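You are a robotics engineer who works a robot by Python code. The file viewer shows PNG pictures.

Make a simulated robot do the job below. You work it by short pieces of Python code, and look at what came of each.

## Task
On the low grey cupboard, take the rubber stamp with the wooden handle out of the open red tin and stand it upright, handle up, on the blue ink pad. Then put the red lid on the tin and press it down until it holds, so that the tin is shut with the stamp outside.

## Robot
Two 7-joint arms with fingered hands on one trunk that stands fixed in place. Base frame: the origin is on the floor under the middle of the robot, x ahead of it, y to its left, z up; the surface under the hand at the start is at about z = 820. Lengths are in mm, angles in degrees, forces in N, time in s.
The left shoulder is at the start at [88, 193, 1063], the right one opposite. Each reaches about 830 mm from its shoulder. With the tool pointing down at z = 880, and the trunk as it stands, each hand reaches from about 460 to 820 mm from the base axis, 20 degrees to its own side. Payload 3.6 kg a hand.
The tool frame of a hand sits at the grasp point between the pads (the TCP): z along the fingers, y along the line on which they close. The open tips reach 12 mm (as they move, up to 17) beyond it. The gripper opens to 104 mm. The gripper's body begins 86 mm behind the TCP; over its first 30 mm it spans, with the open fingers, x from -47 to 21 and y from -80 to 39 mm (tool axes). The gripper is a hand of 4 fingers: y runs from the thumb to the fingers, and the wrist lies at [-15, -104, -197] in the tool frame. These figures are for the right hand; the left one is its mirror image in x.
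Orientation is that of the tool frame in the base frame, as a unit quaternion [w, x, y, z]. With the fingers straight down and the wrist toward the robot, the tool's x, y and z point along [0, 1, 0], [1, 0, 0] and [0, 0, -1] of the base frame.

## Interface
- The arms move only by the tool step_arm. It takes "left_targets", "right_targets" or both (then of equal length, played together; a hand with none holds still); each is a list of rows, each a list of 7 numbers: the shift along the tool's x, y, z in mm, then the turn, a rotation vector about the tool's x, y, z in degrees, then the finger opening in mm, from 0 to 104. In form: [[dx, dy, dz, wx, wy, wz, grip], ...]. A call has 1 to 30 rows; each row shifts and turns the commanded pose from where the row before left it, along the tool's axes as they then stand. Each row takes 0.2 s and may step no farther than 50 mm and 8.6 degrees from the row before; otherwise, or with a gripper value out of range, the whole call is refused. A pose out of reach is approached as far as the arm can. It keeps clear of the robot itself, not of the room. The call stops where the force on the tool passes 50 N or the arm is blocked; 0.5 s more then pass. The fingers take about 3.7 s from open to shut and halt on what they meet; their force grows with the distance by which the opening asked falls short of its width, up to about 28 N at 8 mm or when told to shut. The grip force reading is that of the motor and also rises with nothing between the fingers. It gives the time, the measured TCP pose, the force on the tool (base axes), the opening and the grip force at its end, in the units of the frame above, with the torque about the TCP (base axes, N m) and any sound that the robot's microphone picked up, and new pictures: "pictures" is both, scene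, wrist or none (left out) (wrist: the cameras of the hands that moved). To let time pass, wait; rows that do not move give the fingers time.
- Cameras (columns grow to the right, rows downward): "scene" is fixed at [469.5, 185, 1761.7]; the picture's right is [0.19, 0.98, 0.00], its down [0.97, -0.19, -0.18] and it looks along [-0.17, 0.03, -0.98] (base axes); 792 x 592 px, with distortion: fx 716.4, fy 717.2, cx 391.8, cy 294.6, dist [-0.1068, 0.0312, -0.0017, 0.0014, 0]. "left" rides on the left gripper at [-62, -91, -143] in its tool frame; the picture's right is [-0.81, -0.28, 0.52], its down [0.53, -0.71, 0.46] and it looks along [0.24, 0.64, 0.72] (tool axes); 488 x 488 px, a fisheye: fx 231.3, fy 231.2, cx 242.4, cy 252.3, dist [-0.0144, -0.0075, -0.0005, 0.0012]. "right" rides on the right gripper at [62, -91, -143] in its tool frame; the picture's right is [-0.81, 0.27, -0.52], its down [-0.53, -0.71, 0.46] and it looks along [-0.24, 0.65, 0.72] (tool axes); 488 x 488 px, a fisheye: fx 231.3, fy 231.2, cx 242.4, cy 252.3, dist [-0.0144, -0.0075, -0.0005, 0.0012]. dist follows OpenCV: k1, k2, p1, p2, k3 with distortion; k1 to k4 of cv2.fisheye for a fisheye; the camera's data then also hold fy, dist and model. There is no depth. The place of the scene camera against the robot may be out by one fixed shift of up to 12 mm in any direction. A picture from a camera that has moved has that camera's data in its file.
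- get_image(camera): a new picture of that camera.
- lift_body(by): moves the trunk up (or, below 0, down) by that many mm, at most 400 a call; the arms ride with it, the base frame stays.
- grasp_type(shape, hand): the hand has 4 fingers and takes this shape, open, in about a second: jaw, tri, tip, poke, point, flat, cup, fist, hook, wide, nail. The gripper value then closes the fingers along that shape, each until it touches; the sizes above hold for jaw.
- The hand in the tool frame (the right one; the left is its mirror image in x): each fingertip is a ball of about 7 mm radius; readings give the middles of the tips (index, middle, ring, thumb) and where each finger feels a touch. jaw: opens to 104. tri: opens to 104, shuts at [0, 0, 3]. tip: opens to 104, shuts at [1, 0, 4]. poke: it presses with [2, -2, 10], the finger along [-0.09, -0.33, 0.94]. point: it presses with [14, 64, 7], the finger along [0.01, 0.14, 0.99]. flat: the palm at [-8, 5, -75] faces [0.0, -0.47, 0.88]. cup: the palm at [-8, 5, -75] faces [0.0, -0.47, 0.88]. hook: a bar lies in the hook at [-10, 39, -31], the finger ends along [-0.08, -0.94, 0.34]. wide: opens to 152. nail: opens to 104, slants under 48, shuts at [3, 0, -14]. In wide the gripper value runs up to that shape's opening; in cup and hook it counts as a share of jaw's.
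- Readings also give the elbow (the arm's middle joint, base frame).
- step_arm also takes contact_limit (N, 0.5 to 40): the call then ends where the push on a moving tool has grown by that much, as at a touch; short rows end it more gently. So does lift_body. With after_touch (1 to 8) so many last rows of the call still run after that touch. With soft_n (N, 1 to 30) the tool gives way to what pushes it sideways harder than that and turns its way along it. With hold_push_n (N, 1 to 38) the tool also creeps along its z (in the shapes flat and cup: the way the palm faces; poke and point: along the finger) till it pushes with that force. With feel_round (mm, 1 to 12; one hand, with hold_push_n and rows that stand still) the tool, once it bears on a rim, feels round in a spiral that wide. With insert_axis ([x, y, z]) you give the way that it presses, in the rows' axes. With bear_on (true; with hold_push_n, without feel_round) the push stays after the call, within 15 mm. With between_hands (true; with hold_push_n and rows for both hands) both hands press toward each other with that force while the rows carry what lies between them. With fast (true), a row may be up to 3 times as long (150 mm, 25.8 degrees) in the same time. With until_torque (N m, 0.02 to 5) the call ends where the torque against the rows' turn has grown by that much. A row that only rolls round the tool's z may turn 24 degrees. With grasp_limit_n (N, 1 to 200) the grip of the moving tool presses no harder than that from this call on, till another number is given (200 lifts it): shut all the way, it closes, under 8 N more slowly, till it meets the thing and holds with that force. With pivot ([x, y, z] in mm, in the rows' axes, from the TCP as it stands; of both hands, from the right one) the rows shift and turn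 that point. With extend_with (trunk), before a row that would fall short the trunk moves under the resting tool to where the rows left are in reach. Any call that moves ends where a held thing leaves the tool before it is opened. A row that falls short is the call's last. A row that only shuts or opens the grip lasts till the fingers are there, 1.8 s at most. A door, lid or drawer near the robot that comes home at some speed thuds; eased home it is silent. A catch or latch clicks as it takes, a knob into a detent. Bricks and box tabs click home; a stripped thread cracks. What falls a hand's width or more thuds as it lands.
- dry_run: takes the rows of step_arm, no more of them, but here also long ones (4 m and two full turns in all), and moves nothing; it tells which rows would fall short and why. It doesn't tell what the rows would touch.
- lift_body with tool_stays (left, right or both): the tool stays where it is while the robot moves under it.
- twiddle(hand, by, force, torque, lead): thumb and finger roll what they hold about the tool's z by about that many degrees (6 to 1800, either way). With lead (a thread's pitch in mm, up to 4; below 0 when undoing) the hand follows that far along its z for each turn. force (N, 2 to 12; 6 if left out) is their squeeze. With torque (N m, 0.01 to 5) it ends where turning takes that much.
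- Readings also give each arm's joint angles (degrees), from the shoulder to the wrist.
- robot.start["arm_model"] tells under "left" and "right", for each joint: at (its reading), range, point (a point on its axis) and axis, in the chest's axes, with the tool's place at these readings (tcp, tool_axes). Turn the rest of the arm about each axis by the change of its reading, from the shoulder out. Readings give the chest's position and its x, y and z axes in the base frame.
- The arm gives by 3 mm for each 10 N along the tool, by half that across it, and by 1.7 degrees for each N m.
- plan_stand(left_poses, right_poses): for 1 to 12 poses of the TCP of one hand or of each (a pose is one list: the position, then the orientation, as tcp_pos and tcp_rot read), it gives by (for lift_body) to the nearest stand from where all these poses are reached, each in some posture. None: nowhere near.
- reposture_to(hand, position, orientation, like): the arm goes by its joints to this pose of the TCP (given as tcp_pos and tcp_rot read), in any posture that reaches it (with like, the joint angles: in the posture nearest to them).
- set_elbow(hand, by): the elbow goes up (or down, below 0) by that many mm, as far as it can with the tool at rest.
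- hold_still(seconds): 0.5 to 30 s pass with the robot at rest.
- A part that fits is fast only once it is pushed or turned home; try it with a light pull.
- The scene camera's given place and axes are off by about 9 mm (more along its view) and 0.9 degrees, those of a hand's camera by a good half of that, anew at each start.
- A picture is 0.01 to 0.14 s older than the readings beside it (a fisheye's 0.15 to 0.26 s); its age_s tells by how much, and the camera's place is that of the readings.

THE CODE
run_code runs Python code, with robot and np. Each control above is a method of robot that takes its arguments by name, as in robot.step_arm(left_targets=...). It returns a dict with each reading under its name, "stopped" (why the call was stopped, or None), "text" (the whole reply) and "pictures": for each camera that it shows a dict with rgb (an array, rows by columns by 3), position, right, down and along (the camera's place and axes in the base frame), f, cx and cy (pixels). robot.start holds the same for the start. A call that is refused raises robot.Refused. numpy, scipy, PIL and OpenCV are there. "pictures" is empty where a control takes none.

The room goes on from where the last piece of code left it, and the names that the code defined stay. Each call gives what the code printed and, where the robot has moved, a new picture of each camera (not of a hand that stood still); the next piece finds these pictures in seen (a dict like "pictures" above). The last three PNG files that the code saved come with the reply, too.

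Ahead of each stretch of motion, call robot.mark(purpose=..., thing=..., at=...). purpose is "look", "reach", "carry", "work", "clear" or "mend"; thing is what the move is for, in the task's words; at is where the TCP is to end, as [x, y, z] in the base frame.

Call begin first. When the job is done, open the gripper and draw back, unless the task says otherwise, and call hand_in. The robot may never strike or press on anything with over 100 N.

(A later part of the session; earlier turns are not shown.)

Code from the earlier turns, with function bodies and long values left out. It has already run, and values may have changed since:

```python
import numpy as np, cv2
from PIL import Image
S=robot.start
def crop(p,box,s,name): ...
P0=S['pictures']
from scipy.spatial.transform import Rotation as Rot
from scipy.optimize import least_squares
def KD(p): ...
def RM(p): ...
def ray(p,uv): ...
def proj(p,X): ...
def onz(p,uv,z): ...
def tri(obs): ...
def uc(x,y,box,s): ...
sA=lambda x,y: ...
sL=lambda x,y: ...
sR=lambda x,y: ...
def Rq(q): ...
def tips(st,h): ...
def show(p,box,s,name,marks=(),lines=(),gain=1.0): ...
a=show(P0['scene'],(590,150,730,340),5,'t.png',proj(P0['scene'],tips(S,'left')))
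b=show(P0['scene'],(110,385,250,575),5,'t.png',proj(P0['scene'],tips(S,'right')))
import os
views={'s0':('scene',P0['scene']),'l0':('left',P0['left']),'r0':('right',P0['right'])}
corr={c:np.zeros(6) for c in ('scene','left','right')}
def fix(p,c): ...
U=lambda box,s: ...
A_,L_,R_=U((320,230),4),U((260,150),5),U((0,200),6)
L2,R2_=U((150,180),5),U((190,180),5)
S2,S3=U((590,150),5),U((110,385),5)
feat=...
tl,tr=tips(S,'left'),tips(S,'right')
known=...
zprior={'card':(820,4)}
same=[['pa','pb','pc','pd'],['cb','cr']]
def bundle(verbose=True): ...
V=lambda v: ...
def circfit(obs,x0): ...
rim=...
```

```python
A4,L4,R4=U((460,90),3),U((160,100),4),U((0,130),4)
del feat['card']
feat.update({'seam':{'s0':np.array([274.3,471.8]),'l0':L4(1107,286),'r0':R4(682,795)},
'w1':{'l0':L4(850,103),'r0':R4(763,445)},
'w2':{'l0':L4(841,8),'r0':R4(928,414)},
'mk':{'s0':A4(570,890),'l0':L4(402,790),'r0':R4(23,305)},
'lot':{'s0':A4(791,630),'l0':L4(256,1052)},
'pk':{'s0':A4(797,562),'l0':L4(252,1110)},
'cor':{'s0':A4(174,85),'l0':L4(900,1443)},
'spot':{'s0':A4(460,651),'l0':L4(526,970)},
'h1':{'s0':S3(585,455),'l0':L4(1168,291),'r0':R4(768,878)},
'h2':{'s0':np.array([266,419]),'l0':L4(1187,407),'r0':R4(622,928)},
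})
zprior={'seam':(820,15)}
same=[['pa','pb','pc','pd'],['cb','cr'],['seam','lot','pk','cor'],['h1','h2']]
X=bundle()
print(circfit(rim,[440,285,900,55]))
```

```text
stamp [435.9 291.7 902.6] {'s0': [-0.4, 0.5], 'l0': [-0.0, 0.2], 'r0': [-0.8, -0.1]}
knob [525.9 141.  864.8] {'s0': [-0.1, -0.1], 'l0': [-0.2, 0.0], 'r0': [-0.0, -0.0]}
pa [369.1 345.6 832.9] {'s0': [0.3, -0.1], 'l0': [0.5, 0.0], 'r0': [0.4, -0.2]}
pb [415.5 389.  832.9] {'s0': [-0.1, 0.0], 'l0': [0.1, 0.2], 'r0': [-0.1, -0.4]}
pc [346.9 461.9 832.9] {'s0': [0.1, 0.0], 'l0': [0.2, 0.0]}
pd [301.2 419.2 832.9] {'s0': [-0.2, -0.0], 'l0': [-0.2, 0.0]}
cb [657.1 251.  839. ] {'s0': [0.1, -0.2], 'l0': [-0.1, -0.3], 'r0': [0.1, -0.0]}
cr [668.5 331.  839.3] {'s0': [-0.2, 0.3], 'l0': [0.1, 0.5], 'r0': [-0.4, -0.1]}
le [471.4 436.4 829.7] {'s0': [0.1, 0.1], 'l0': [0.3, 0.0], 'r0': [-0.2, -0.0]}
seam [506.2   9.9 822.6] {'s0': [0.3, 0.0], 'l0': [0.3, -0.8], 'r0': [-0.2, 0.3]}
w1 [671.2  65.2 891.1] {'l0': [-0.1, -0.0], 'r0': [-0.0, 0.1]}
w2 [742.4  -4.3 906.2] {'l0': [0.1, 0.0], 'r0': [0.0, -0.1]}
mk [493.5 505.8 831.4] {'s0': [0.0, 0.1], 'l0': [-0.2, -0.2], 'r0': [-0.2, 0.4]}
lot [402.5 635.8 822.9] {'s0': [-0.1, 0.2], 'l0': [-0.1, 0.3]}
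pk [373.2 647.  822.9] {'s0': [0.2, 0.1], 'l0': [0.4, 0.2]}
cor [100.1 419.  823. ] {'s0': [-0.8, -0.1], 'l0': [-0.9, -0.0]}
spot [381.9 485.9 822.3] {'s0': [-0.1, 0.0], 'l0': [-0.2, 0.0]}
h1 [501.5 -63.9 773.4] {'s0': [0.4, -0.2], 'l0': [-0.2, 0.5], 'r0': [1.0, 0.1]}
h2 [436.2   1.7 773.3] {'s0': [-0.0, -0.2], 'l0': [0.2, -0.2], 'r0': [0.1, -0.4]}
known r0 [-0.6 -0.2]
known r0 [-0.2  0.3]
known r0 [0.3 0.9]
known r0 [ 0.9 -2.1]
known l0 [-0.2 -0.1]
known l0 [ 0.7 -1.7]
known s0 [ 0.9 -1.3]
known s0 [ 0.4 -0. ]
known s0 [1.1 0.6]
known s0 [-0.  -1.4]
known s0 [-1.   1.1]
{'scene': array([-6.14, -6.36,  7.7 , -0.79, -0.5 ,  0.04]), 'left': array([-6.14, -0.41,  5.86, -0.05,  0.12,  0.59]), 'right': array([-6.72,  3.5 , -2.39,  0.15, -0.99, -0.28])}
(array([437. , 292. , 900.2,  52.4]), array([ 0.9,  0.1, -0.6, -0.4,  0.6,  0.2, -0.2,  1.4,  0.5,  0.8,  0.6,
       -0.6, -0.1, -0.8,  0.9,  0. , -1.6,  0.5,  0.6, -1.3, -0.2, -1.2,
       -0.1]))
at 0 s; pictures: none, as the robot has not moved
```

```python
for n,o in {'b1':[(V('s0'),A_(590,497)),(V('l0'),L_(612,583))],'b2':[(V('s0'),A_(748,598)),(V('l0'),L_(450,560))],'b3':[(V('s0'),A_(700,676)),(V('l0'),L_(462,489)),(V('r0'),R_(273,362))],'b4':[(V('s0'),A_(545,568)),(V('l0'),L_(617,508))]}.items(): print(n,tri(o))
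print(onz(V('s0'),np.array([A_(590,497),A_(748,598),A_(700,676),A_(545,568)]),843).round(1))
def Rdown(psi,tilt=0):
    R=Rot.from_euler('z',psi,degrees=True).as_matrix()@np.array([[0,1,0],[1,0,0],[0,0,-1.]])
    return R@Rot.from_euler('x',tilt,degrees=True).as_matrix()
def pose(st,h): return np.array(st[h+'_tcp_pos'],float),Rq(st[h+'_tcp_rot'])
def rows_from(p,R,way):
    out=[]
    for q,Q,g in way:
        out.append([*map(float,R.T@(np.array(q)-p)),*map(float,np.degrees(Rot.from_matrix(R.T@Q).as_rotvec())),float(g)]); p,R=np.array(q,float),Q
    return out
p,R=pose(S,'left')
for a,b in [(0,-85),(0,85),(-40,45),(-20,65),(30,-55),(-60,25),(-85,0)]:
    way=[([436,292,960],Rdown(a),50),([436,292,890],Rdown(a),50),([436,292,995],Rdown(a),50),([358,404,985],Rdown(b),50),([358,404,900],Rdown(b),50),([358,404,1000],Rdown(b),50)]
    r=robot.dry_run(left_targets=rows_from(p,R,way)); print(a,b,r['text'])
```

```text
b1 (array([405.9, 279.9, 846. ]), [array([-0.5, -0.3]), array([-0.4, -0. ])])
b2 (array([447.4, 322.5, 847.5]), [array([-0.1, -0. ]), array([-0.1,  0. ])])
b3 (array([468.9, 302.6, 844.3]), [array([-0.3,  0.5]), array([0.3, 0.3]), array([-0.2, -0.4])])
b4 (array([425.9, 261.8, 848.7]), [array([0.2, 0.1]), array([0.1, 0. ])])
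[[406.2 280.8 843. ]
 [447.4 323.4 843. ]
 [468.4 303.3 843. ]
 [425.5 262.1 843. ]]
0 -85 every row is in reach
left fingertips at the last pose, as now bent (base frame): [[357.0, 346.0, 997.0], [374.0, 346.0, 996.0], [391.0, 346.0, 1000.0], [353.0, 463.0, 998.0]]
0 85 every row is in reach
left fingertips at the last pose, as now bent (base frame): [[369.0, 461.0, 997.0], [352.0, 464.0, 996.0], [335.0, 466.0, 1000.0], [353.0, 345.0, 998.0]]
-40 45 left hand would fall short: row 5 (row 5: joint 4 at its end (1 is at the shoulder); short by 10.0 mm and 0.0 degrees; another posture of the arm reaches the last pose; with extend_with the robot looks for a place from which the rows are in reach)
left fingertips at the last pose, as now bent (base frame): [[403.0, 441.0, 997.0], [392.0, 453.0, 996.0], [381.0, 466.0, 1000.0], [316.0, 362.0, 998.0]]
-20 65 left hand would fall short: row 4, 6 (row 4: joint 1, 6 at its end (1 is at the shoulder); short by 12.0 mm and 9.0 degrees; another posture of the arm reaches the last pose; with extend_with the robot looks for a place from which the rows are in reach)
left fingertips at the last pose, as now bent (base frame): [[388.0, 454.0, 997.0], [373.0, 462.0, 996.0], [358.0, 470.0, 1000.0], [333.0, 350.0, 998.0]]
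30 -55 every row is in reach
left fingertips at the last pose, as now bent (base frame): [[386.0, 353.0, 997.0], [401.0, 362.0, 996.0], [415.0, 371.0, 1000.0], [324.0, 452.0, 998.0]]
-60 25 every row is in reach
left fingertips at the last pose, as now bent (base frame): [[413.0, 423.0, 997.0], [407.0, 439.0, 996.0], [400.0, 455.0, 1000.0], [304.0, 379.0, 998.0]]
-85 0 every row is in reach
left fingertips at the last pose, as now bent (base frame): [[416.0, 398.0, 997.0], [417.0, 415.0, 996.0], [418.0, 432.0, 1000.0], [299.0, 404.0, 998.0]]
at 0 s; pictures: scene
```

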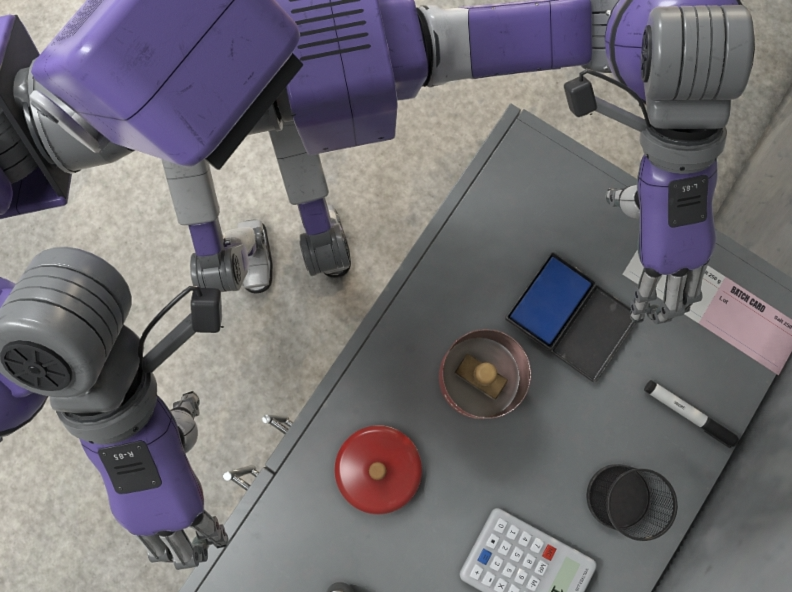

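```python
from scipy.interpolate import BSpline
from scipy.spatial.transform import Slerp
def path(p,R,ctrl,R1,g0,g1,vmax=36,wmax=7.5,rwin=(0,1),gwin=(0,1),n=None):
    """smooth path: B-spline over control points, eased in and out"""
    C=np.array([p]+[np.array(c,float) for c in ctrl]); k=min(2,len(C)-1)
    t=np.r_[[0]*k,np.linspace(0,1,len(C)-k+1),[1]*k]; sp=BSpline(t,C,k)
    u=np.linspace(0,1,400); Q=sp(u); s=np.r_[0,np.cumsum(np.linalg.norm(np.diff(Q,axis=0),axis=1))]; Ltot=max(s[-1],1e-6)
    sl=Slerp([0,1],Rot.from_matrix([R,R1]))
    win=lambda x,w:float(np.clip((x-w[0])/(w[1]-w[0]),0,1))
    for N in ([n] if n else range(2,31)):
        way=[]
        for i in range(1,N+1):
            x=i/N; e=.3*x+.7*(3*x*x-2*x**3)
            way.append((sp(np.interp(e*Ltot,s,u)),sl(win(e,rwin)).as_matrix(),g0+(g1-g0)*win(x,gwin)))
        rows=rows_from(p,R,way); a=np.array(rows)
        if np.linalg.norm(a[:,:3],axis=1).max()<=vmax and np.linalg.norm(a[:,3:6],axis=1).max()<=wmax: break
    return rows
def rep(r,h):
    print('\n'.join(l for l in r['text'].split('\n') if not l.startswith('right_' if h=='left' else 'left_'))); print('stopped',r['stopped'])
p,R=pose(S,'left')
a,b=22,-68
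way=[([436,292,945],Rdown(a),50),([436,292,890],Rdown(a),50),([436,292,995],Rdown(a),50),([397,348,995],Rdown((a+b)/2),50),([358,404,985],Rdown(b),50),([358,404,900],Rdown(b),50),([358,404,1000],Rdown(b),50)]
t=robot.dry_run(left_targets=rows_from(p,R,way))['text']; print(t)
if t.startswith('every'):
    robot.mark(purpose='reach',thing='rubber stamp',at=[436,292,890])
    r=robot.grasp_type(shape='tri',hand='left')
    p,R=pose(r,'left')
    rows=path(p,R,[[430,302,1030],[436,292,945]],Rdown(a),46,46,vmax=28); print(len(rows))
    r=robot.step_arm(left_targets=rows); rep(r,'left'); st=r
```

```text
every row is in reach
left fingertips at the last pose, as now bent (base frame): [[374.0, 348.0, 997.0], [390.0, 353.0, 996.0], [406.0, 359.0, 1000.0], [336.0, 459.0, 998.0]]
11
clock: 3.5
left_tcp_pos: [436.2, 292.1, 946.0]
left_tcp_rot: [-0.002, 0.561, 0.828, 0.0]
left_wrist_force: [0.5, -0.6, -0.8]
left_moment: [0.02, -0.01, 0.01]
left_finger_gap: 45.4
left_grasp_force: 0.1
left_shape: tri
left_fingertips: [[-9.4, 29.5, 4.0], [8.6, 30.1, 4.7], [24.9, -7.2, -55.5], [0.4, -31.8, 2.1]]
left_joint angles: [6.8, 104.0, 41.9, 138.1, 71.9, -82.5, 80.5]
left_elbow: [152.0, 491.1, 1133.8]
left joints allow a turn about the tool's z of: [240.0, -110.0]
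trunk travel left (down, up): [-292.0, 244.0]
chest position: [72.3, -0.3, 1074.7]
chest axes: [[0.8225, 0.0001, -0.5688], [0.0, 1.0, 0.0001], [0.5688, -0.0001, 0.8225]]
stopped None
at 4 s; pictures: scene, left
```

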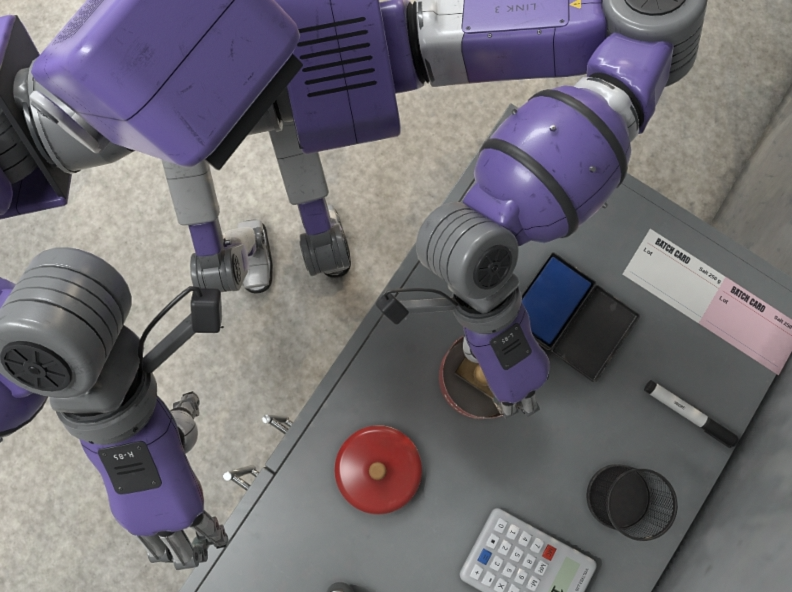

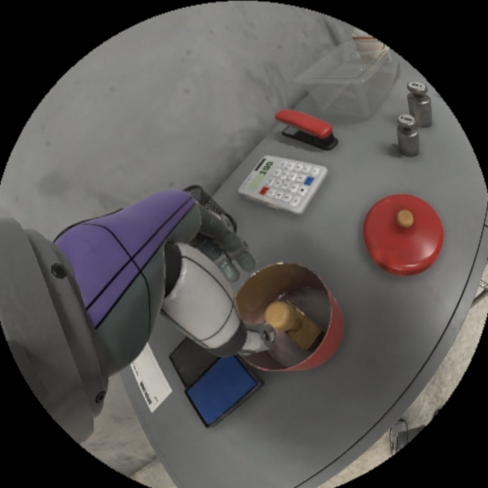

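```python
views['l1']=('left',seen['left']); views['s1']=('scene',seen['scene'])
def circ(c,r,z): 
    t=np.linspace(0,2*np.pi,60); return np.c_[c[0]+r*np.cos(t),c[1]+r*np.sin(t),np.full(60,z)]
v=V('l1')
show(v,(170,230,360,440),6,'a.png',proj(v,np.vstack([tips(st,'left')]+[X[k] for k in ('stamp','pa','pb','pc','pd')])),[proj(v,circ([437,292],52.4,900.2))],gain=1.3)
show(v,(240,70,460,290),6,'b.png',proj(v,np.vstack([X[k] for k in ('knob','cb','cr','w1','w2')])),gain=1.2);
```

```text
at 4 s; pictures: a.png, b.png
```

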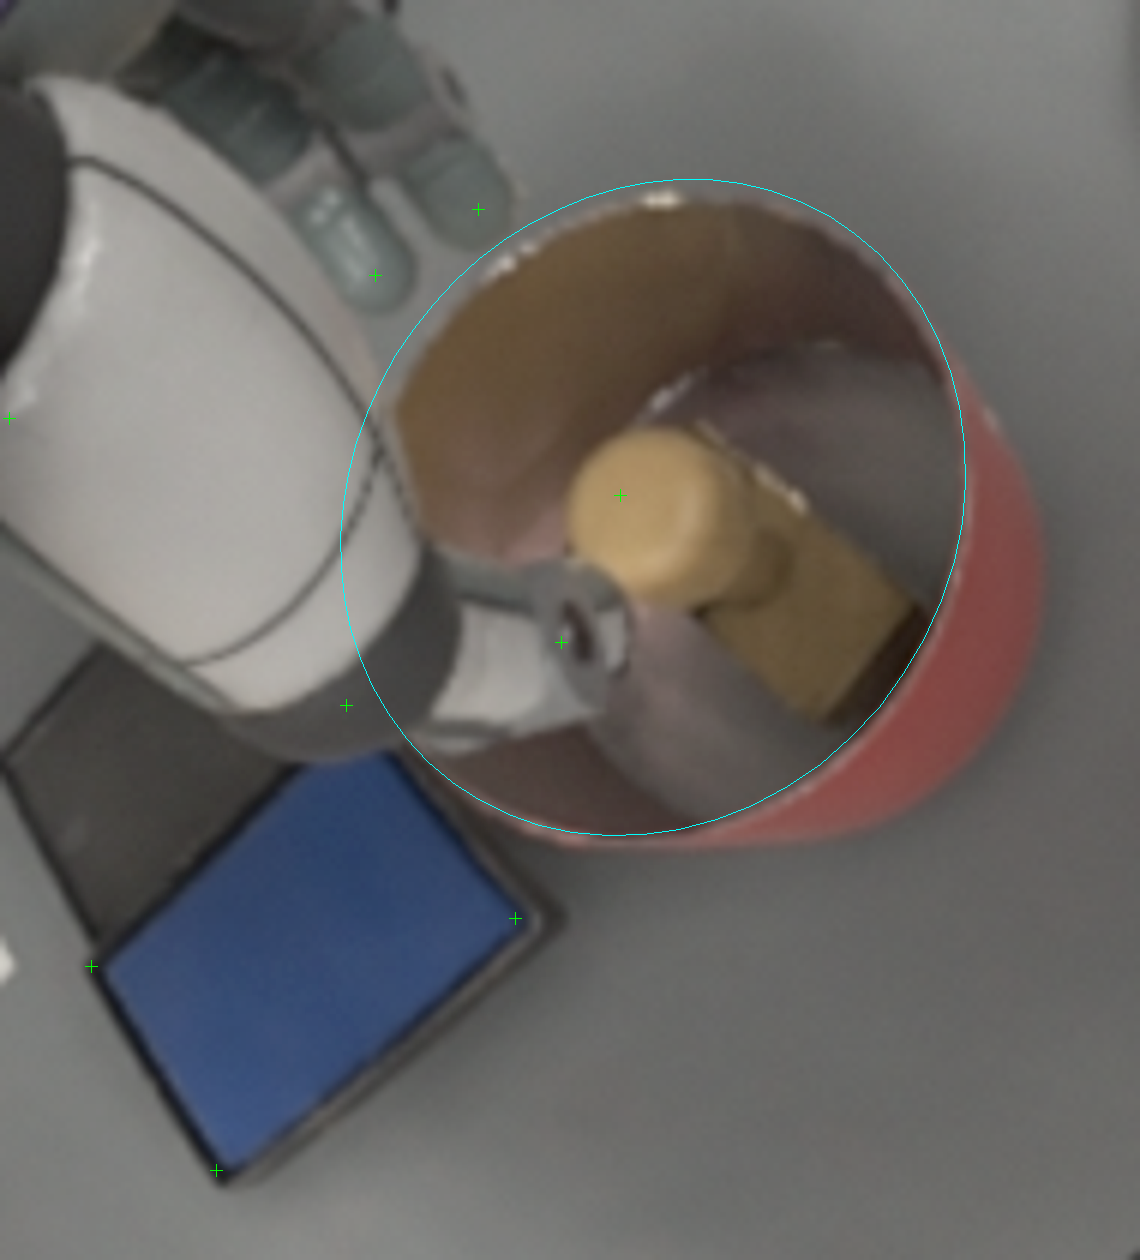

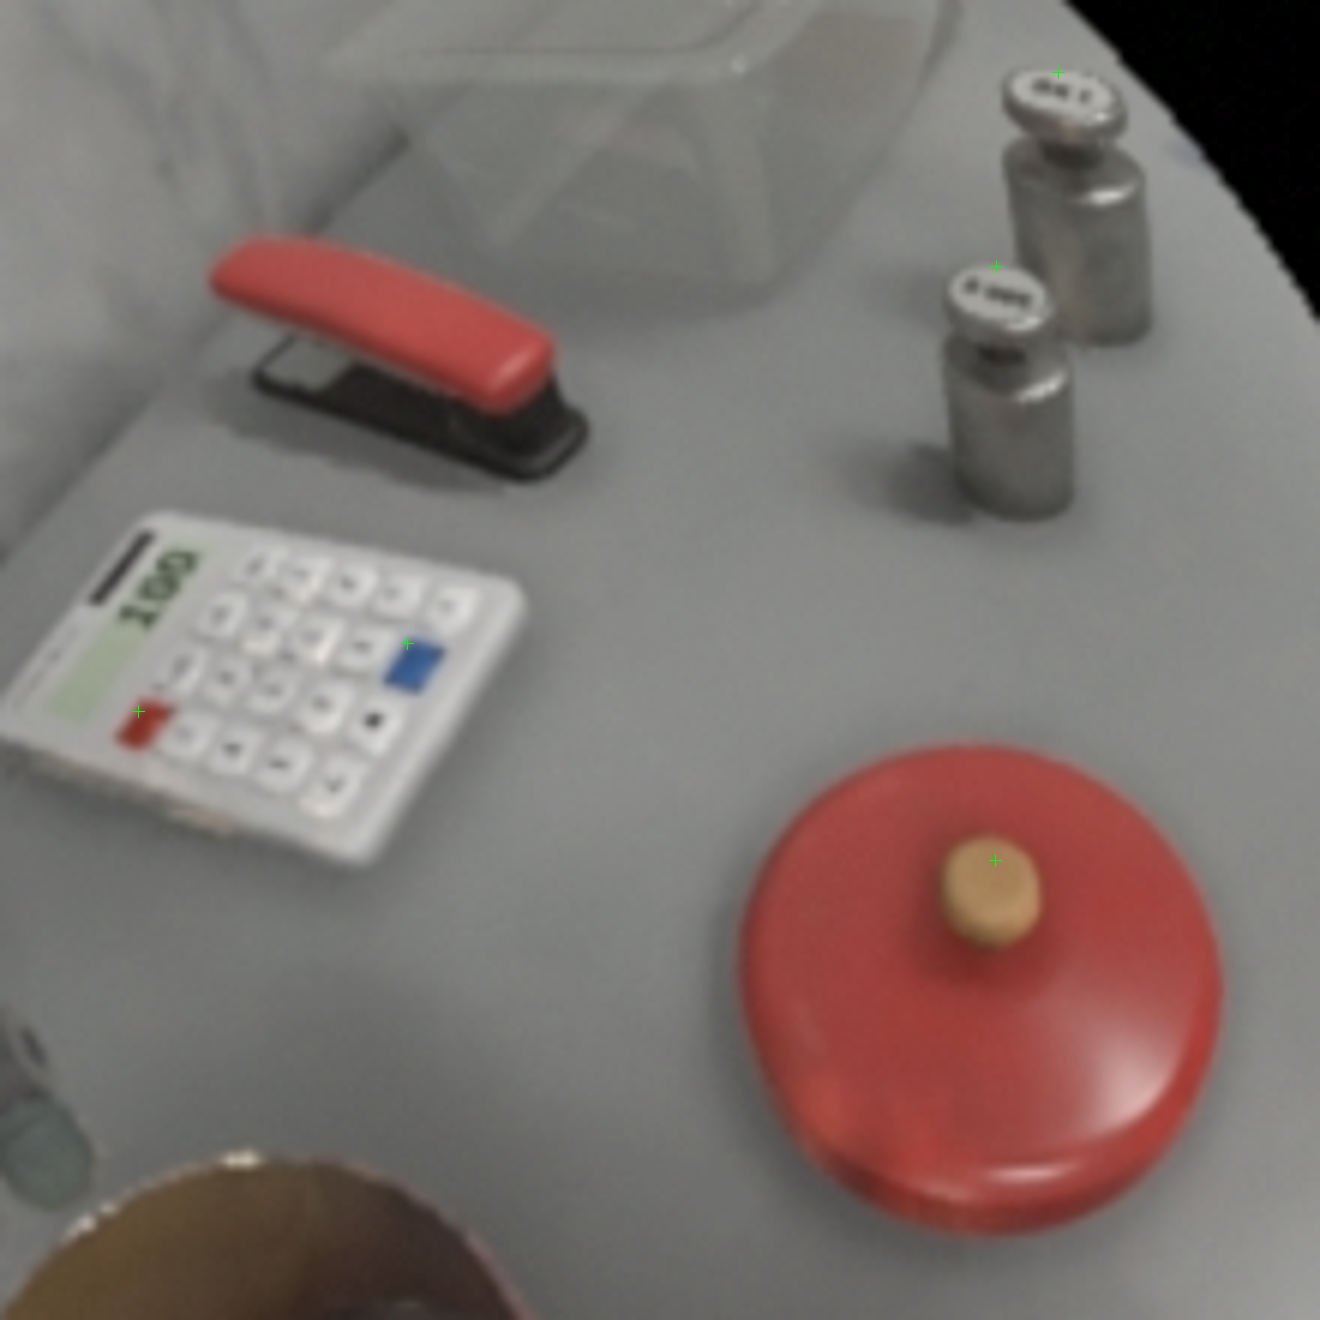

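```python
La,Lb=U((170,230),6),U((240,70),6)
for k,uv in {'stamp':La(632,503),'pa':La(527,922),'pc':La(102,968),'pd':La(226,1175),'knob':Lb(992,876),'cb':Lb(415,664),'cr':Lb(144,724),'w1':Lb(998,294),'w2':Lb(1064,94)}.items(): feat[k]['l1']=uv
feat['b1']={'s0':A_(590,497),'l0':L_(612,583),'l1':La(812,716)}
feat['b4']={'s0':A_(545,568),'l0':L_(617,508),'l1':La(912,603)}
t1=tips(st,'left')
known+=[('l1',t1[0],La(474,209),.6),('l1',t1[1],La(377,273),.6)]
X=bundle()
rim['l1']=[La(*a) for a in [(662,200),(505,263),(398,405),(800,215),(900,290),(967,470),(955,580),(880,720),(780,803),(620,842),(520,825)]]
print(circfit(rim,[440,285,900,55]))
```

```text
stamp [434.4 291.  899.8] {'s0': [-0.6, 0.7], 'l0': [-0.0, 0.2], 'r0': [-0.6, -0.1], 'l1': [-0.3, 0.2]}
knob [524.5 140.1 860.2] {'s0': [0.2, -0.0], 'l0': [-0.4, 0.3], 'r0': [-0.1, -0.1], 'l1': [0.6, -0.1]}
pa [366.2 345.3 829. ] {'s0': [0.1, 0.0], 'l0': [0.5, 0.2], 'r0': [0.6, -0.0], 'l1': [-0.3, -0.1]}
pb [412.9 389.2 829. ] {'s0': [-0.1, 0.1], 'l0': [0.2, 0.3], 'r0': [-0.1, -0.4]}
pc [343.8 462.8 828.9] {'s0': [0.1, 0.2], 'l0': [0.3, 0.0], 'l1': [-0.2, 0.1]}
pd [297.3 419.8 829.1] {'s0': [-0.2, -0.2], 'l0': [-0.2, 0.2], 'l1': [0.2, -0.4]}
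cb [656.6 250.7 830.2] {'s0': [0.1, -0.3], 'l0': [0.0, 0.4], 'r0': [0.0, 0.4], 'l1': [-0.2, -0.9]}
cr [668.3 331.5 830.7] {'s0': [-0.1, 0.4], 'l0': [0.2, 1.0], 'r0': [-0.5, 0.0], 'l1': [0.1, -0.4]}
le [469.2 437.1 825. ] {'s0': [0.1, 0.2], 'l0': [0.4, 0.1], 'r0': [-0.3, -0.1]}
seam [504.    7.7 819. ] {'s0': [0.2, -0.0], 'l0': [0.3, -0.9], 'r0': [-0.2, 0.2]}
w1 [674.2  63.  880.1] {'l0': [-0.4, 1.0], 'r0': [-0.1, 0.4], 'l1': [0.2, -0.8]}
w2 [747.   -8.3 894.9] {'l0': [-0.1, 0.7], 'r0': [0.1, 0.3], 'l1': [-0.1, -0.5]}
mk [491.5 507.  826.2] {'s0': [0.0, 0.2], 'l0': [-0.0, -0.1], 'r0': [-0.4, 0.3]}
lot [399.6 637.7 819.4] {'s0': [0.1, 0.1], 'l0': [0.2, 0.1]}
pk [370.1 649.2 819.4] {'s0': [0.4, 0.0], 'l0': [0.7, -0.0]}
cor [ 93.8 419.9 819.5] {'s0': [-0.9, -0.4], 'l0': [-1.3, -0.5]}
spot [378.9 486.9 818.5] {'s0': [-0.0, 0.0], 'l0': [-0.1, 0.0]}
h1 [498.9 -66.9 768.9] {'s0': [0.3, -0.2], 'l0': [-0.2, 0.4], 'r0': [0.9, -0.1]}
h2 [433.2  -1.  768.8] {'s0': [-0.1, -0.3], 'l0': [0.1, -0.0], 'r0': [0.1, -0.6]}
b1 [404.  279.7 844.4] {'s0': [-0.1, 0.1], 'l0': [-0.8, -0.4], 'l1': [0.2, 0.5]}
b4 [423.3 260.7 844.6] {'s0': [-0.3, 0.1], 'l0': [0.3, 0.3], 'l1': [-0.3, -0.2]}
known r0 [-0.4 -0.5]
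known r0 [-0.1  0.1]
known r0 [0.4 0.8]
known r0 [ 0.2 -1.8]
known l0 [-0.5 -0.2]
known l0 [ 1.  -2.2]
known s0 [ 0.9 -1.1]
known s0 [0.4 0.2]
known s0 [0.9 1.6]
known s0 [ 1.1 -2.7]
known s0 [0.7 0.3]
known l1 [ 0.6 -0.1]
known l1 [-0.3  0.2]
{'scene': array([-4.77, -0.76,  4.44, -0.29, -0.68,  0.05]), 'left': array([-7.2 , -2.74,  5.22, -0.74,  0.47,  0.77]), 'right': array([-6.41,  1.4 , -1.89, -0.48, -1.08, -0.58])}
(array([435.1, 291.6, 896.8,  52.4]), array([ 1.1,  0.5, -0.2, -0.2,  0.8,  0.6,  0.1,  1.7,  1. ,  1.6,  0.9,
       -1.1,  0.5, -1.2,  0.8,  0.3, -1.2,  0.2,  0.8, -0.9,  0.1, -1.4,
        0.1, -0.8, -0.8, -2.4, -0.1, -0.3, -0.5, -0.3, -0.3, -0. , -0. ,
        0.7]))
at 4 s; pictures: none, as the robot has not moved
```

```python
robot.mark(purpose='reach',thing='rubber stamp',at=[435,291.3,890])
p,R=pose(st,'left')
r=robot.step_arm(left_targets=path(p,R,[[435,291.3,890.5]],Rdown(22),46,46,vmax=14),contact_limit=6); rep(r,'left')
if not r['stopped']:
    r=robot.step_arm(left_targets=[[0,0,0,0,0,0,0]],grasp_limit_n=14); rep(r,'left')
st=r
```

```text
clock: 6.2
left_tcp_pos: [433.8, 291.4, 890.0]
left_tcp_rot: [0.001, 0.56, 0.829, 0.0]
left_wrist_force: [-0.5, -0.1, 1.3]
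left_moment: [0.01, -0.05, 0.0]
left_finger_gap: 46.0
left_grasp_force: 0.1
left_shape: tri
left_fingertips: [[-9.4, 29.5, 4.0], [7.9, 28.8, 3.7], [24.9, -7.2, -55.5], [0.4, -31.8, 2.1]]
left_touch: [-, [8.4, 52.9, -10.5], -, -]
left_joint angles: [0.4, 102.6, 36.1, 141.2, 60.1, -78.1, 86.5]
left_elbow: [152.0, 492.9, 1122.0]
left joints allow a turn about the tool's z of: [240.0, -100.0]
trunk travel left (down, up): [-292.0, 244.0]
chest position: [72.0, -0.3, 1074.7]
chest axes: [[0.8226, 0.0, -0.5686], [0.0, 1.0, 0.0], [0.5686, 0.0, 0.8226]]
stopped None
clock: 8.1
left_tcp_pos: [433.9, 291.5, 889.7]
left_tcp_rot: [0.001, 0.56, 0.829, 0.0]
left_wrist_force: [-0.9, 0.4, -0.6]
left_mean force: [0.08, 0.11, 0.29]
left_moment: [-0.03, 0.01, -0.05]
left_finger_gap: 21.9
left_grasp_force: 10.4
left_shape: tri
left_fingertips: [[-8.8, 16.1, 3.8], [8.7, 16.3, 4.3], [24.3, -7.5, -59.8], [-1.0, -21.0, 2.6]]
left_touch: [[-6.5, 12.8, 3.2], [6.0, 11.0, 2.6], -, [-1.4, -14.8, 3.2]]
left_joint angles: [0.3, 102.6, 36.1, 141.1, 60.1, -78.0, 86.4]
left_elbow: [152.0, 492.9, 1122.0]
left joints allow a turn about the tool's z of: [240.0, -100.0]
trunk travel left (down, up): [-292.0, 244.0]
chest position: [72.2, -0.2, 1074.7]
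chest axes: [[0.8225, 0.0, -0.5687], [0.0, 1.0, 0.0], [0.5687, 0.0, 0.8225]]
stopped None
at 8 s; pictures: scene, left
```

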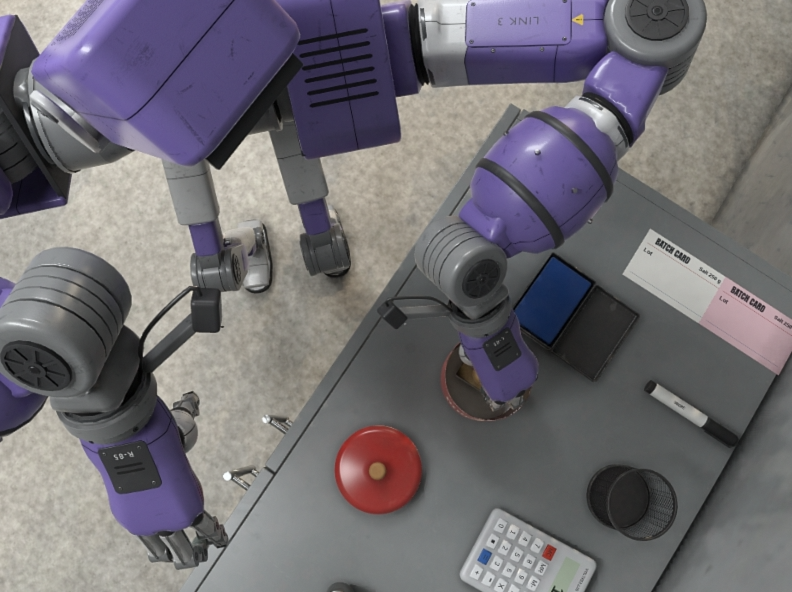

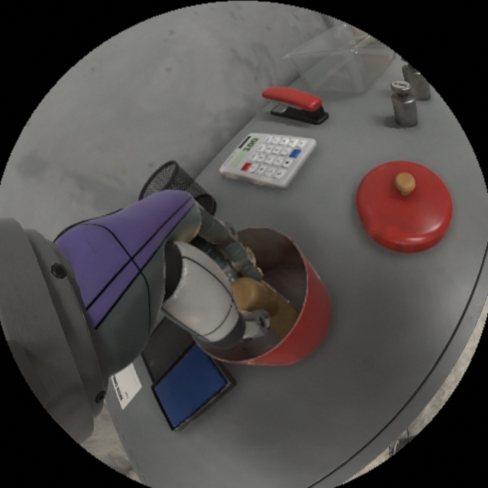

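```python
views['l2']=('left',seen['left']); views['s2']=('scene',seen['scene']); stG=st
v=V('l2')
show(v,(170,200,360,400),6,'a.png',proj(v,tips(st,'left')),[proj(v,circ([435,291.6],52.4,896.8))],gain=1.4)
show(V('s2'),(420,310,560,440),7,'b.png',lines=[proj(V('s2'),circ([435,291.6],52.4,896.8))],gain=1.3)
pc=np.mean([X[k] for k in ('pa','pb','pc','pd')],axis=0); d=X['pd']-X['pa']+X['pc']-X['pb']; print(pc,np.degrees(np.arctan2(d[1],d[0])))
```

```text
[355.05454003 404.30063486 829.00481414] 132.97431017921284
at 8 s; pictures: a.png, b.png
```

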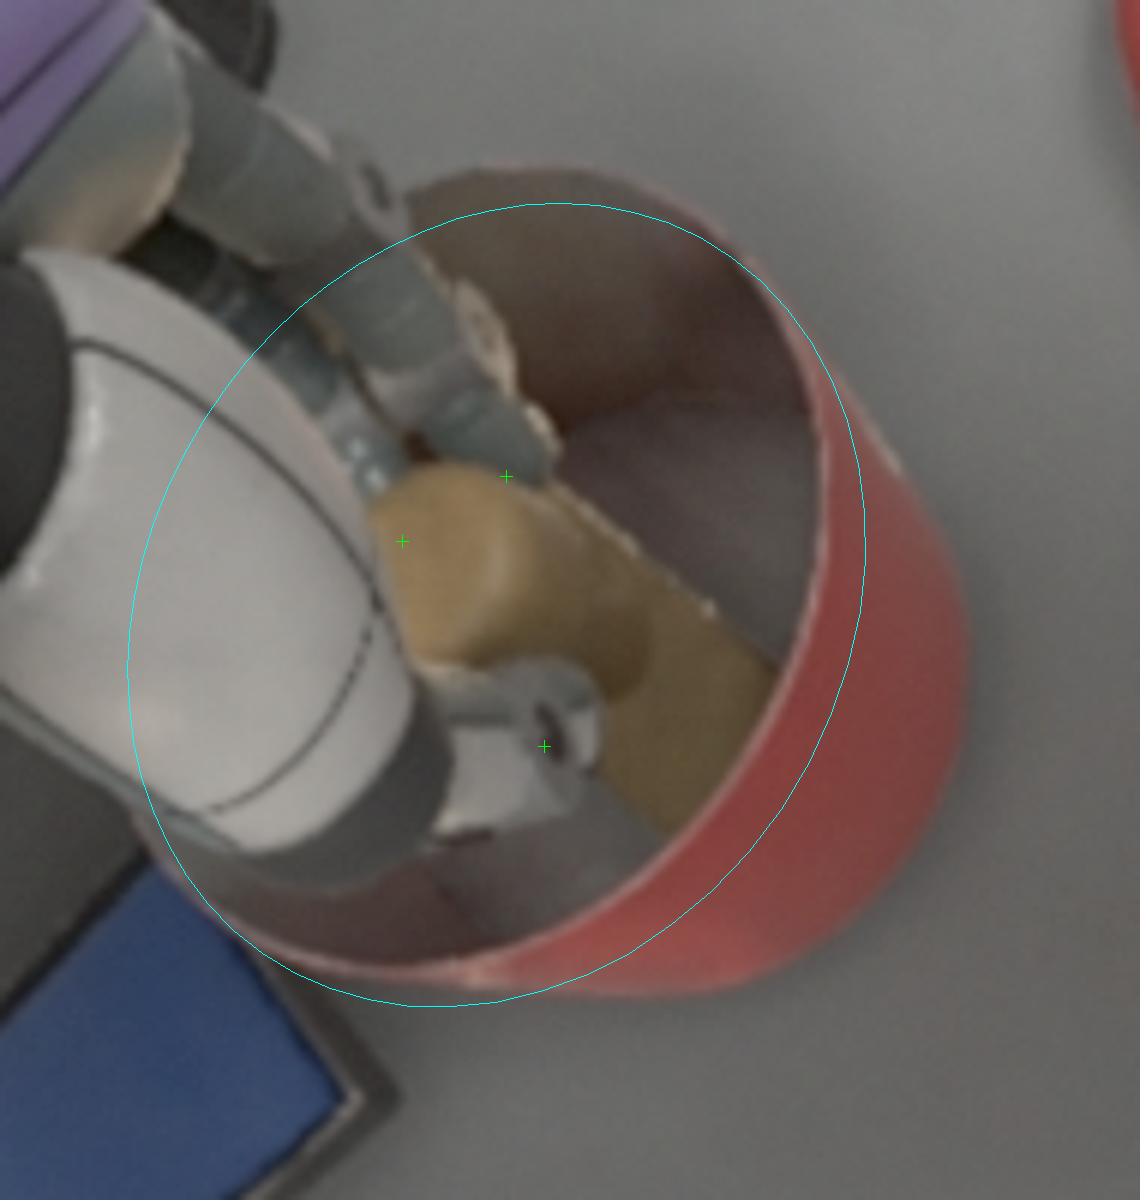

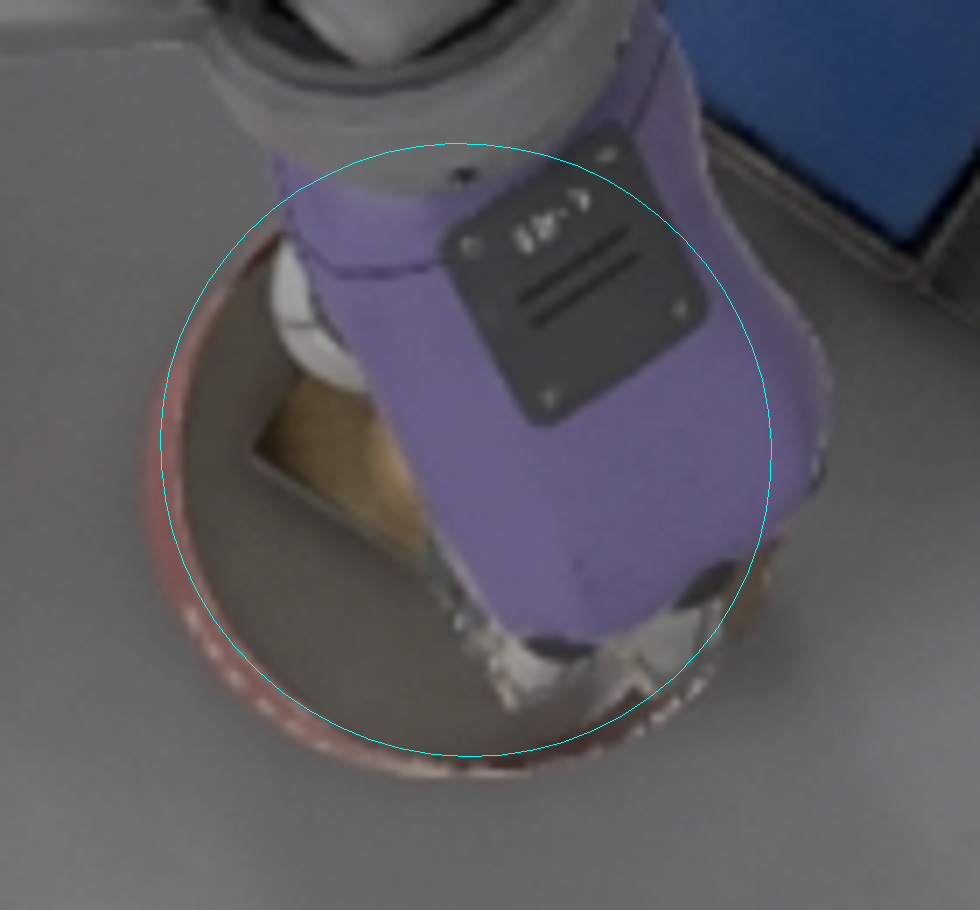

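```python
robot.mark(purpose='carry',thing='rubber stamp',at=[355,404,898])
p,R=pose(st,'left')
rows=path(p,R,[[435,292,960],[435,292,1010],[355,404,1005],[355,404,920]],Rdown(-68),0,0,vmax=22,wmax=7.5,rwin=(.25,.95)); print(len(rows))
t=robot.dry_run(left_targets=rows)['text']; print(t)
if t.startswith('every'):
    r=robot.step_arm(left_targets=rows); rep(r,'left'); st=r
```

```text
24
every row is in reach
left fingertips at the last pose, as now bent (base frame): [[353.0, 385.0, 916.0], [370.0, 392.0, 916.0], [376.0, 419.0, 980.0], [347.0, 421.0, 917.0]]
clock: 13.3
left_tcp_pos: [354.0, 403.3, 918.5]
left_tcp_rot: [-0.002, 0.981, 0.195, 0.0]
left_wrist_force: [0.2, -0.2, -0.5]
left_moment: [0.01, 0.01, -0.01]
left_finger_gap: 20.5
left_grasp_force: 13.7
left_shape: tri
left_fingertips: [[-7.9, 15.5, 4.2], [10.2, 15.0, 2.8], [24.6, -4.3, -66.3], [0.1, -19.7, 2.7]]
left_touch: [[-5.6, 10.3, 4.0], [6.6, 11.2, 2.3], -, [0.2, -13.6, 2.7]]
left_joint angles: [17.3, 69.1, 46.7, 108.9, 111.1, -101.4, -50.9]
left_elbow: [78.0, 489.7, 970.7]
left joints allow a turn about the tool's z of: [130.0, -100.0]
trunk travel left (down, up): [-292.0, 244.0]
chest position: [72.2, -1.3, 1072.7]
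chest axes: [[0.8221, 0.0, -0.5693], [0.0, 1.0, 0.0], [0.5693, 0.0, 0.8221]]
stopped None
at 13 s; pictures: scene, left
```

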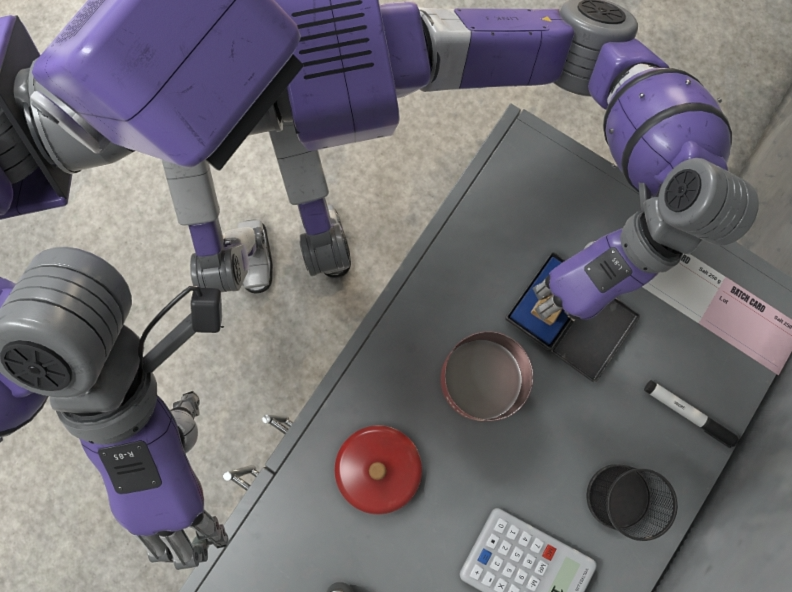

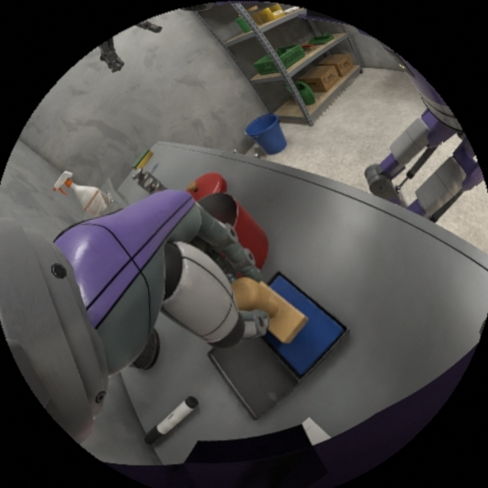

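```python
views['l3']=('left',seen['left']); views['s3']=('scene',seen['scene'])
pad=np.array([X[k] for k in ('pa','pb','pc','pd','pa')])
# expected block in tool frame
pG,RG=pose(stG,'left'); p,R=pose(st,'left')
e1=np.array([np.cos(np.radians(45)),np.sin(np.radians(45)),0]); e2=np.array([-e1[1],e1[0],0])
c=pG+RG@[0,-.8,0]; c[2]=844.5
blk=np.array([c+a*30*e1+b*13.7*e2 for a,b in [(1,1),(1,-1),(-1,-1),(-1,1),(1,1)]]); blk=(blk-pG)@RG@R.T+p
v=V('l3'); show(v,(200,240,360,400),7,'a.png',proj(v,pad),[proj(v,blk),proj(v,blk-[0,0,23])],gain=1.3)
v=V('s3'); show(v,(490,240,620,370),7,'b.png',proj(v,pad),[proj(v,blk)],gain=1.3);
```

```text
at 13 s; pictures: a.png, b.png
```

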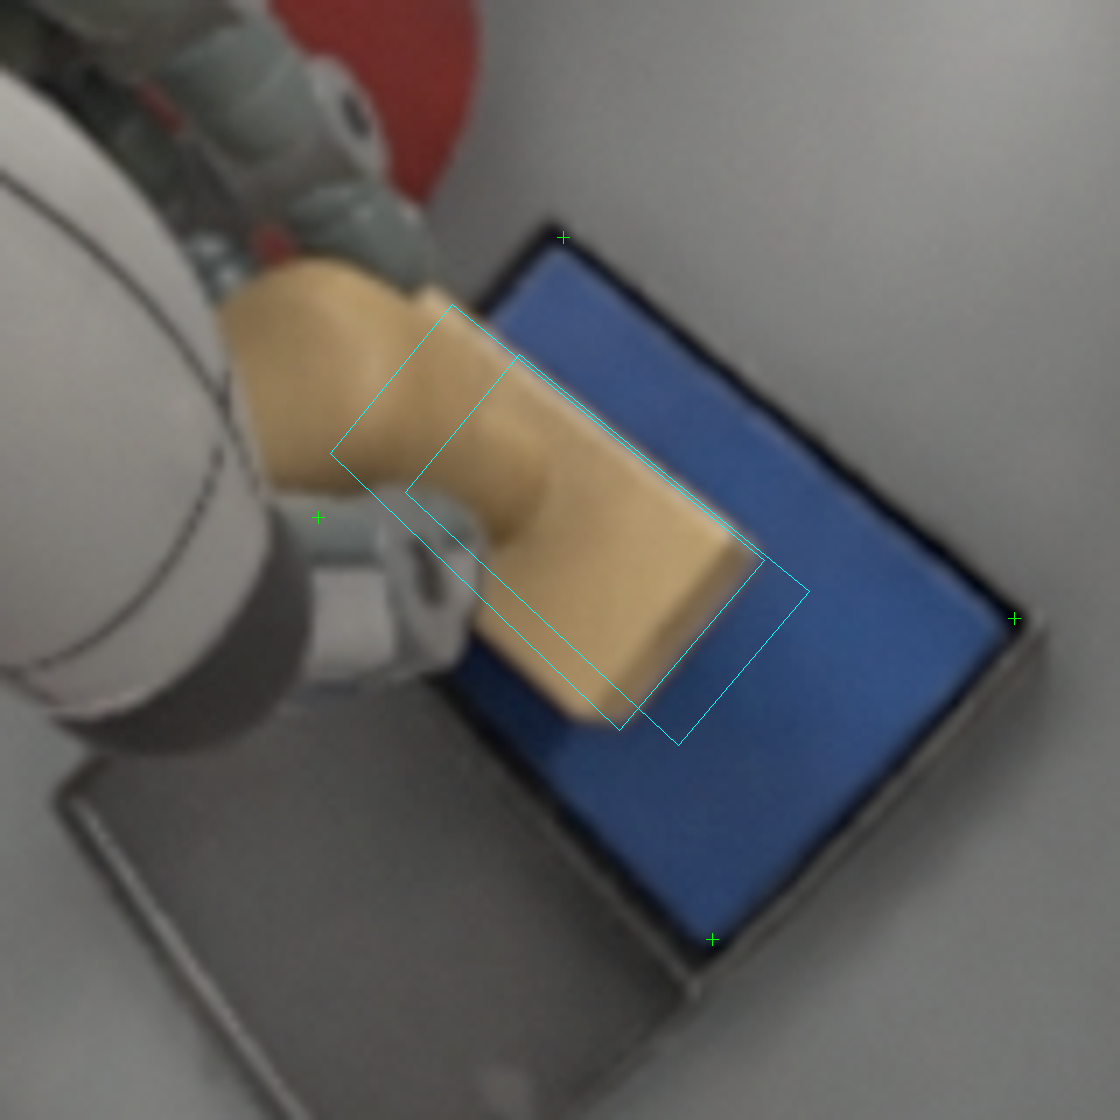

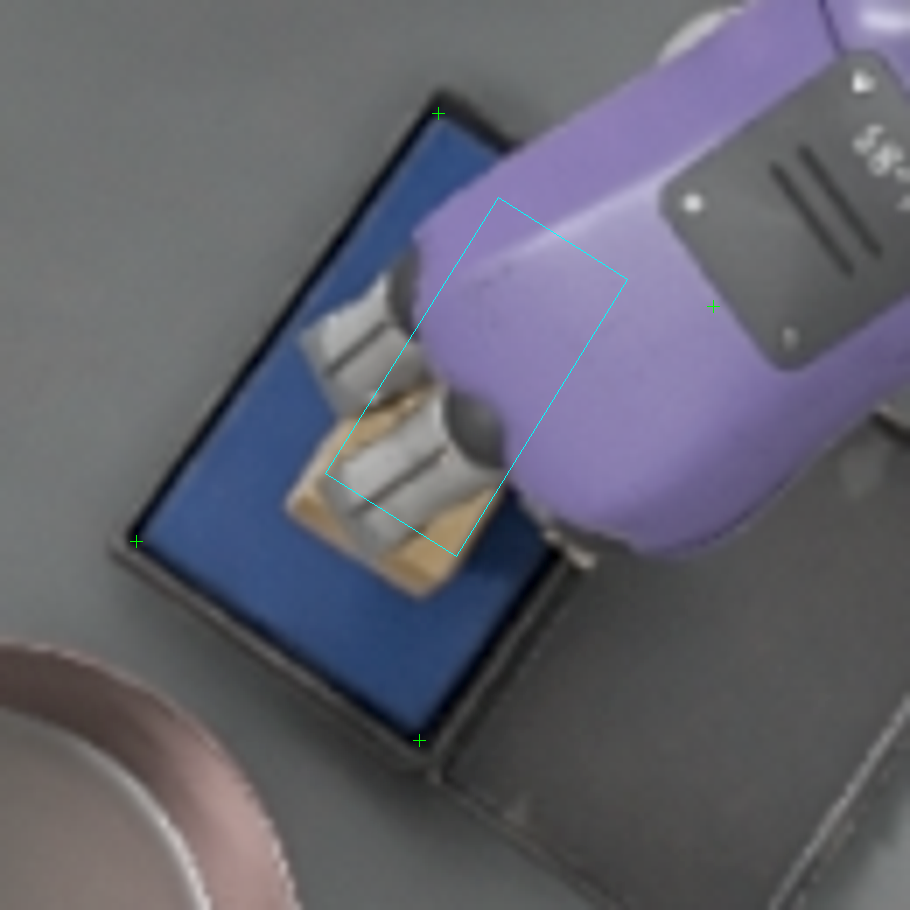

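```python
La3,Sa3=U((200,240),7),U((490,240),7)
u1=np.array([np.cos(np.radians(-45)),np.sin(np.radians(-45)),0]);u2=np.array([-u1[1],u1[0],0]); B=np.c_[u1,u2,[0,0,1]]
ob=[('l3',[30,-14,0],La3(428,286)),('l3',[-30,-14,0],La3(730,532)),('l3',[-30,14,0],La3(577,714)),('s3',[30,14,0],Sa3(441,570)),('s3',[30,-14,0],Sa3(303,484)),('s3',[30,14,-18],Sa3(424,598)),('s3',[30,-14,-18],Sa3(285,510)),('l3',[-30,-14,-18],La3(762,553)),('l3',[-30,14,-18],La3(617,724))]
def res(x):
    Q=Rot.from_rotvec(np.radians(x[3:])).as_matrix()@B
    return np.r_[np.concatenate([proj(V(v),x[:3]+Q@m)-uv for v,m,uv in ob]),(x[:3]+Q@[0,0,42.5]-(p+R@[.5,-.5,3]))/1.]
s=least_squares(res,[355,403,873,0,0,0]); print(s.x.round(1),res(s.x).round(1))
```

```text
[357.7 400.7 874.1  -3.1  -4.3  -1.1] [-0.6 -1.9  0.7  1.8  1.2 -0.5  0.2  1.2  1.   0.8 -0.9  0.2  0.5  0.3
  0.1  1.7  1.  -0.8  0.3 -0.9  0.9]
at 13 s; pictures: none, as the robot has not moved
```

```python
robot.mark(purpose='carry',thing='rubber stamp',at=[355,404,898])
R1=Rot.from_rotvec(np.radians([2.9,4.0,0])).as_matrix()@R
rows=rows_from(p,R,[([354.5,404,913.5],Slerp([0,1],Rot.from_matrix([R,R1]))(.5).as_matrix(),0),([355,404.3,909],R1,0)]+[([355,404.3,z],R1,0) for z in (905,902,900,898.5,897,895.5,894,892.5,891)])
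t=robot.dry_run(left_targets=rows)['text']; print(t)
if t.startswith('every'):
    r=robot.step_arm(left_targets=rows,contact_limit=2.5); rep(r,'left'); st=r
```

```text
every row is in reach
left fingertips at the last pose, as now bent (base frame): [[355.0, 386.0, 888.0], [371.0, 394.0, 887.0], [383.0, 414.0, 957.0], [349.0, 423.0, 892.0]]
clock: 15.9
left_tcp_pos: [356.4, 404.2, 896.6]
left_tcp_rot: [-0.032, 0.98, 0.195, -0.029]
left_wrist_force: [-0.6, -0.2, 0.9]
left_moment: [0.01, 0.05, -0.02]
left_finger_gap: 20.4
left_grasp_force: 13.7
left_shape: tri
left_fingertips: [[-7.9, 15.5, 4.2], [10.2, 15.0, 2.8], [24.6, -4.3, -66.3], [0.3, -20.0, 2.3]]
left_touch: [[-6.3, 11.0, 3.5], [7.2, 11.4, 2.4], -, [-0.5, -15.4, 3.2]]
left_joint angles: [16.0, 71.4, 42.2, 108.3, 109.0, -99.7, -51.1]
left_elbow: [82.7, 494.5, 978.1]
left joints allow a turn about the tool's z of: [140.0, -200.0]
trunk travel left (down, up): [-291.0, 245.0]
chest position: [72.1, -1.4, 1072.7]
chest axes: [[0.8222, 0.0001, -0.5693], [0.0, 1.0, 0.0001], [0.5693, -0.0001, 0.8222]]
stopped in row 10 (left hand): the force on the tool changed by as much as was asked; the commanded pose now lies on the row's line, as far along as the tool got
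stopped stopped in row 10 (left hand): the force on the tool changed by as much as was asked; the commanded pose now lies on the row's line, as far along as the tool got
at 16 s; pictures: scene, left
```

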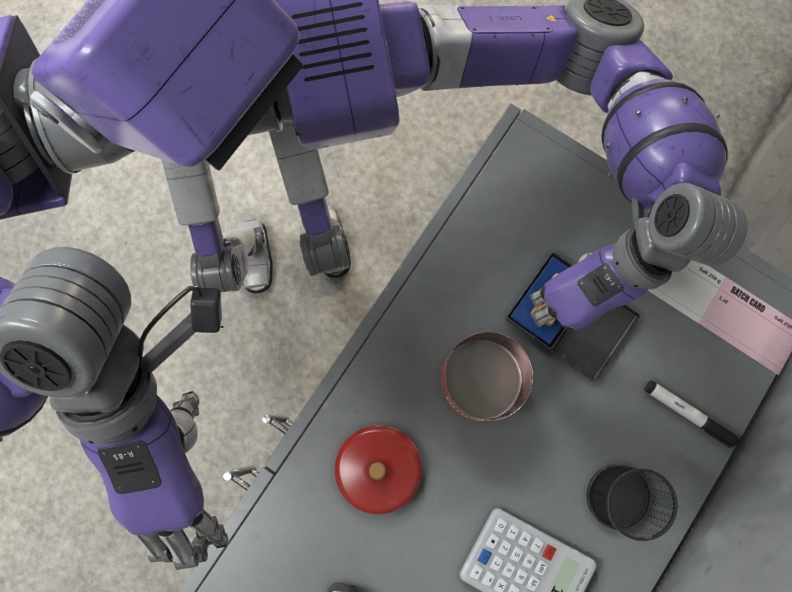

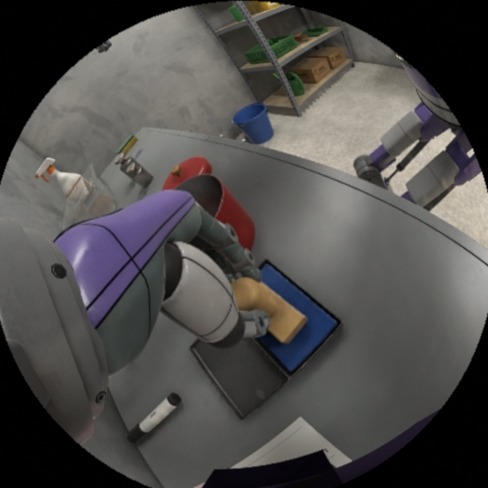

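```python
views['l4']=('left',seen['left']); views['s4']=('scene',seen['scene'])
c=[524.5,140.1]
def lidlines(v,c): return [proj(v,circ(c,55,819.3)),proj(v,circ(c,55,833)),proj(v,circ(c,10,858))]
a=show(V('l2'),(345,150,465,260),8,'a.png',lines=lidlines(V('l2'),c),gain=1.3)
b=show(V('l4'),(150,140,270,260),8,'b.png',lines=lidlines(V('l4'),c)+[proj(V('l4'),circ([440,294.5],52.4,896.8))],gain=1.5)
c_=show(V('s4'),(320,320,550,530),5,'c.png',lines=lidlines(V('s4'),c)+[proj(V('s4'),circ([440,294.5],52.4,896.8))],gain=1.2)
```

```text
at 16 s; pictures: a.png, b.png, c.png
```

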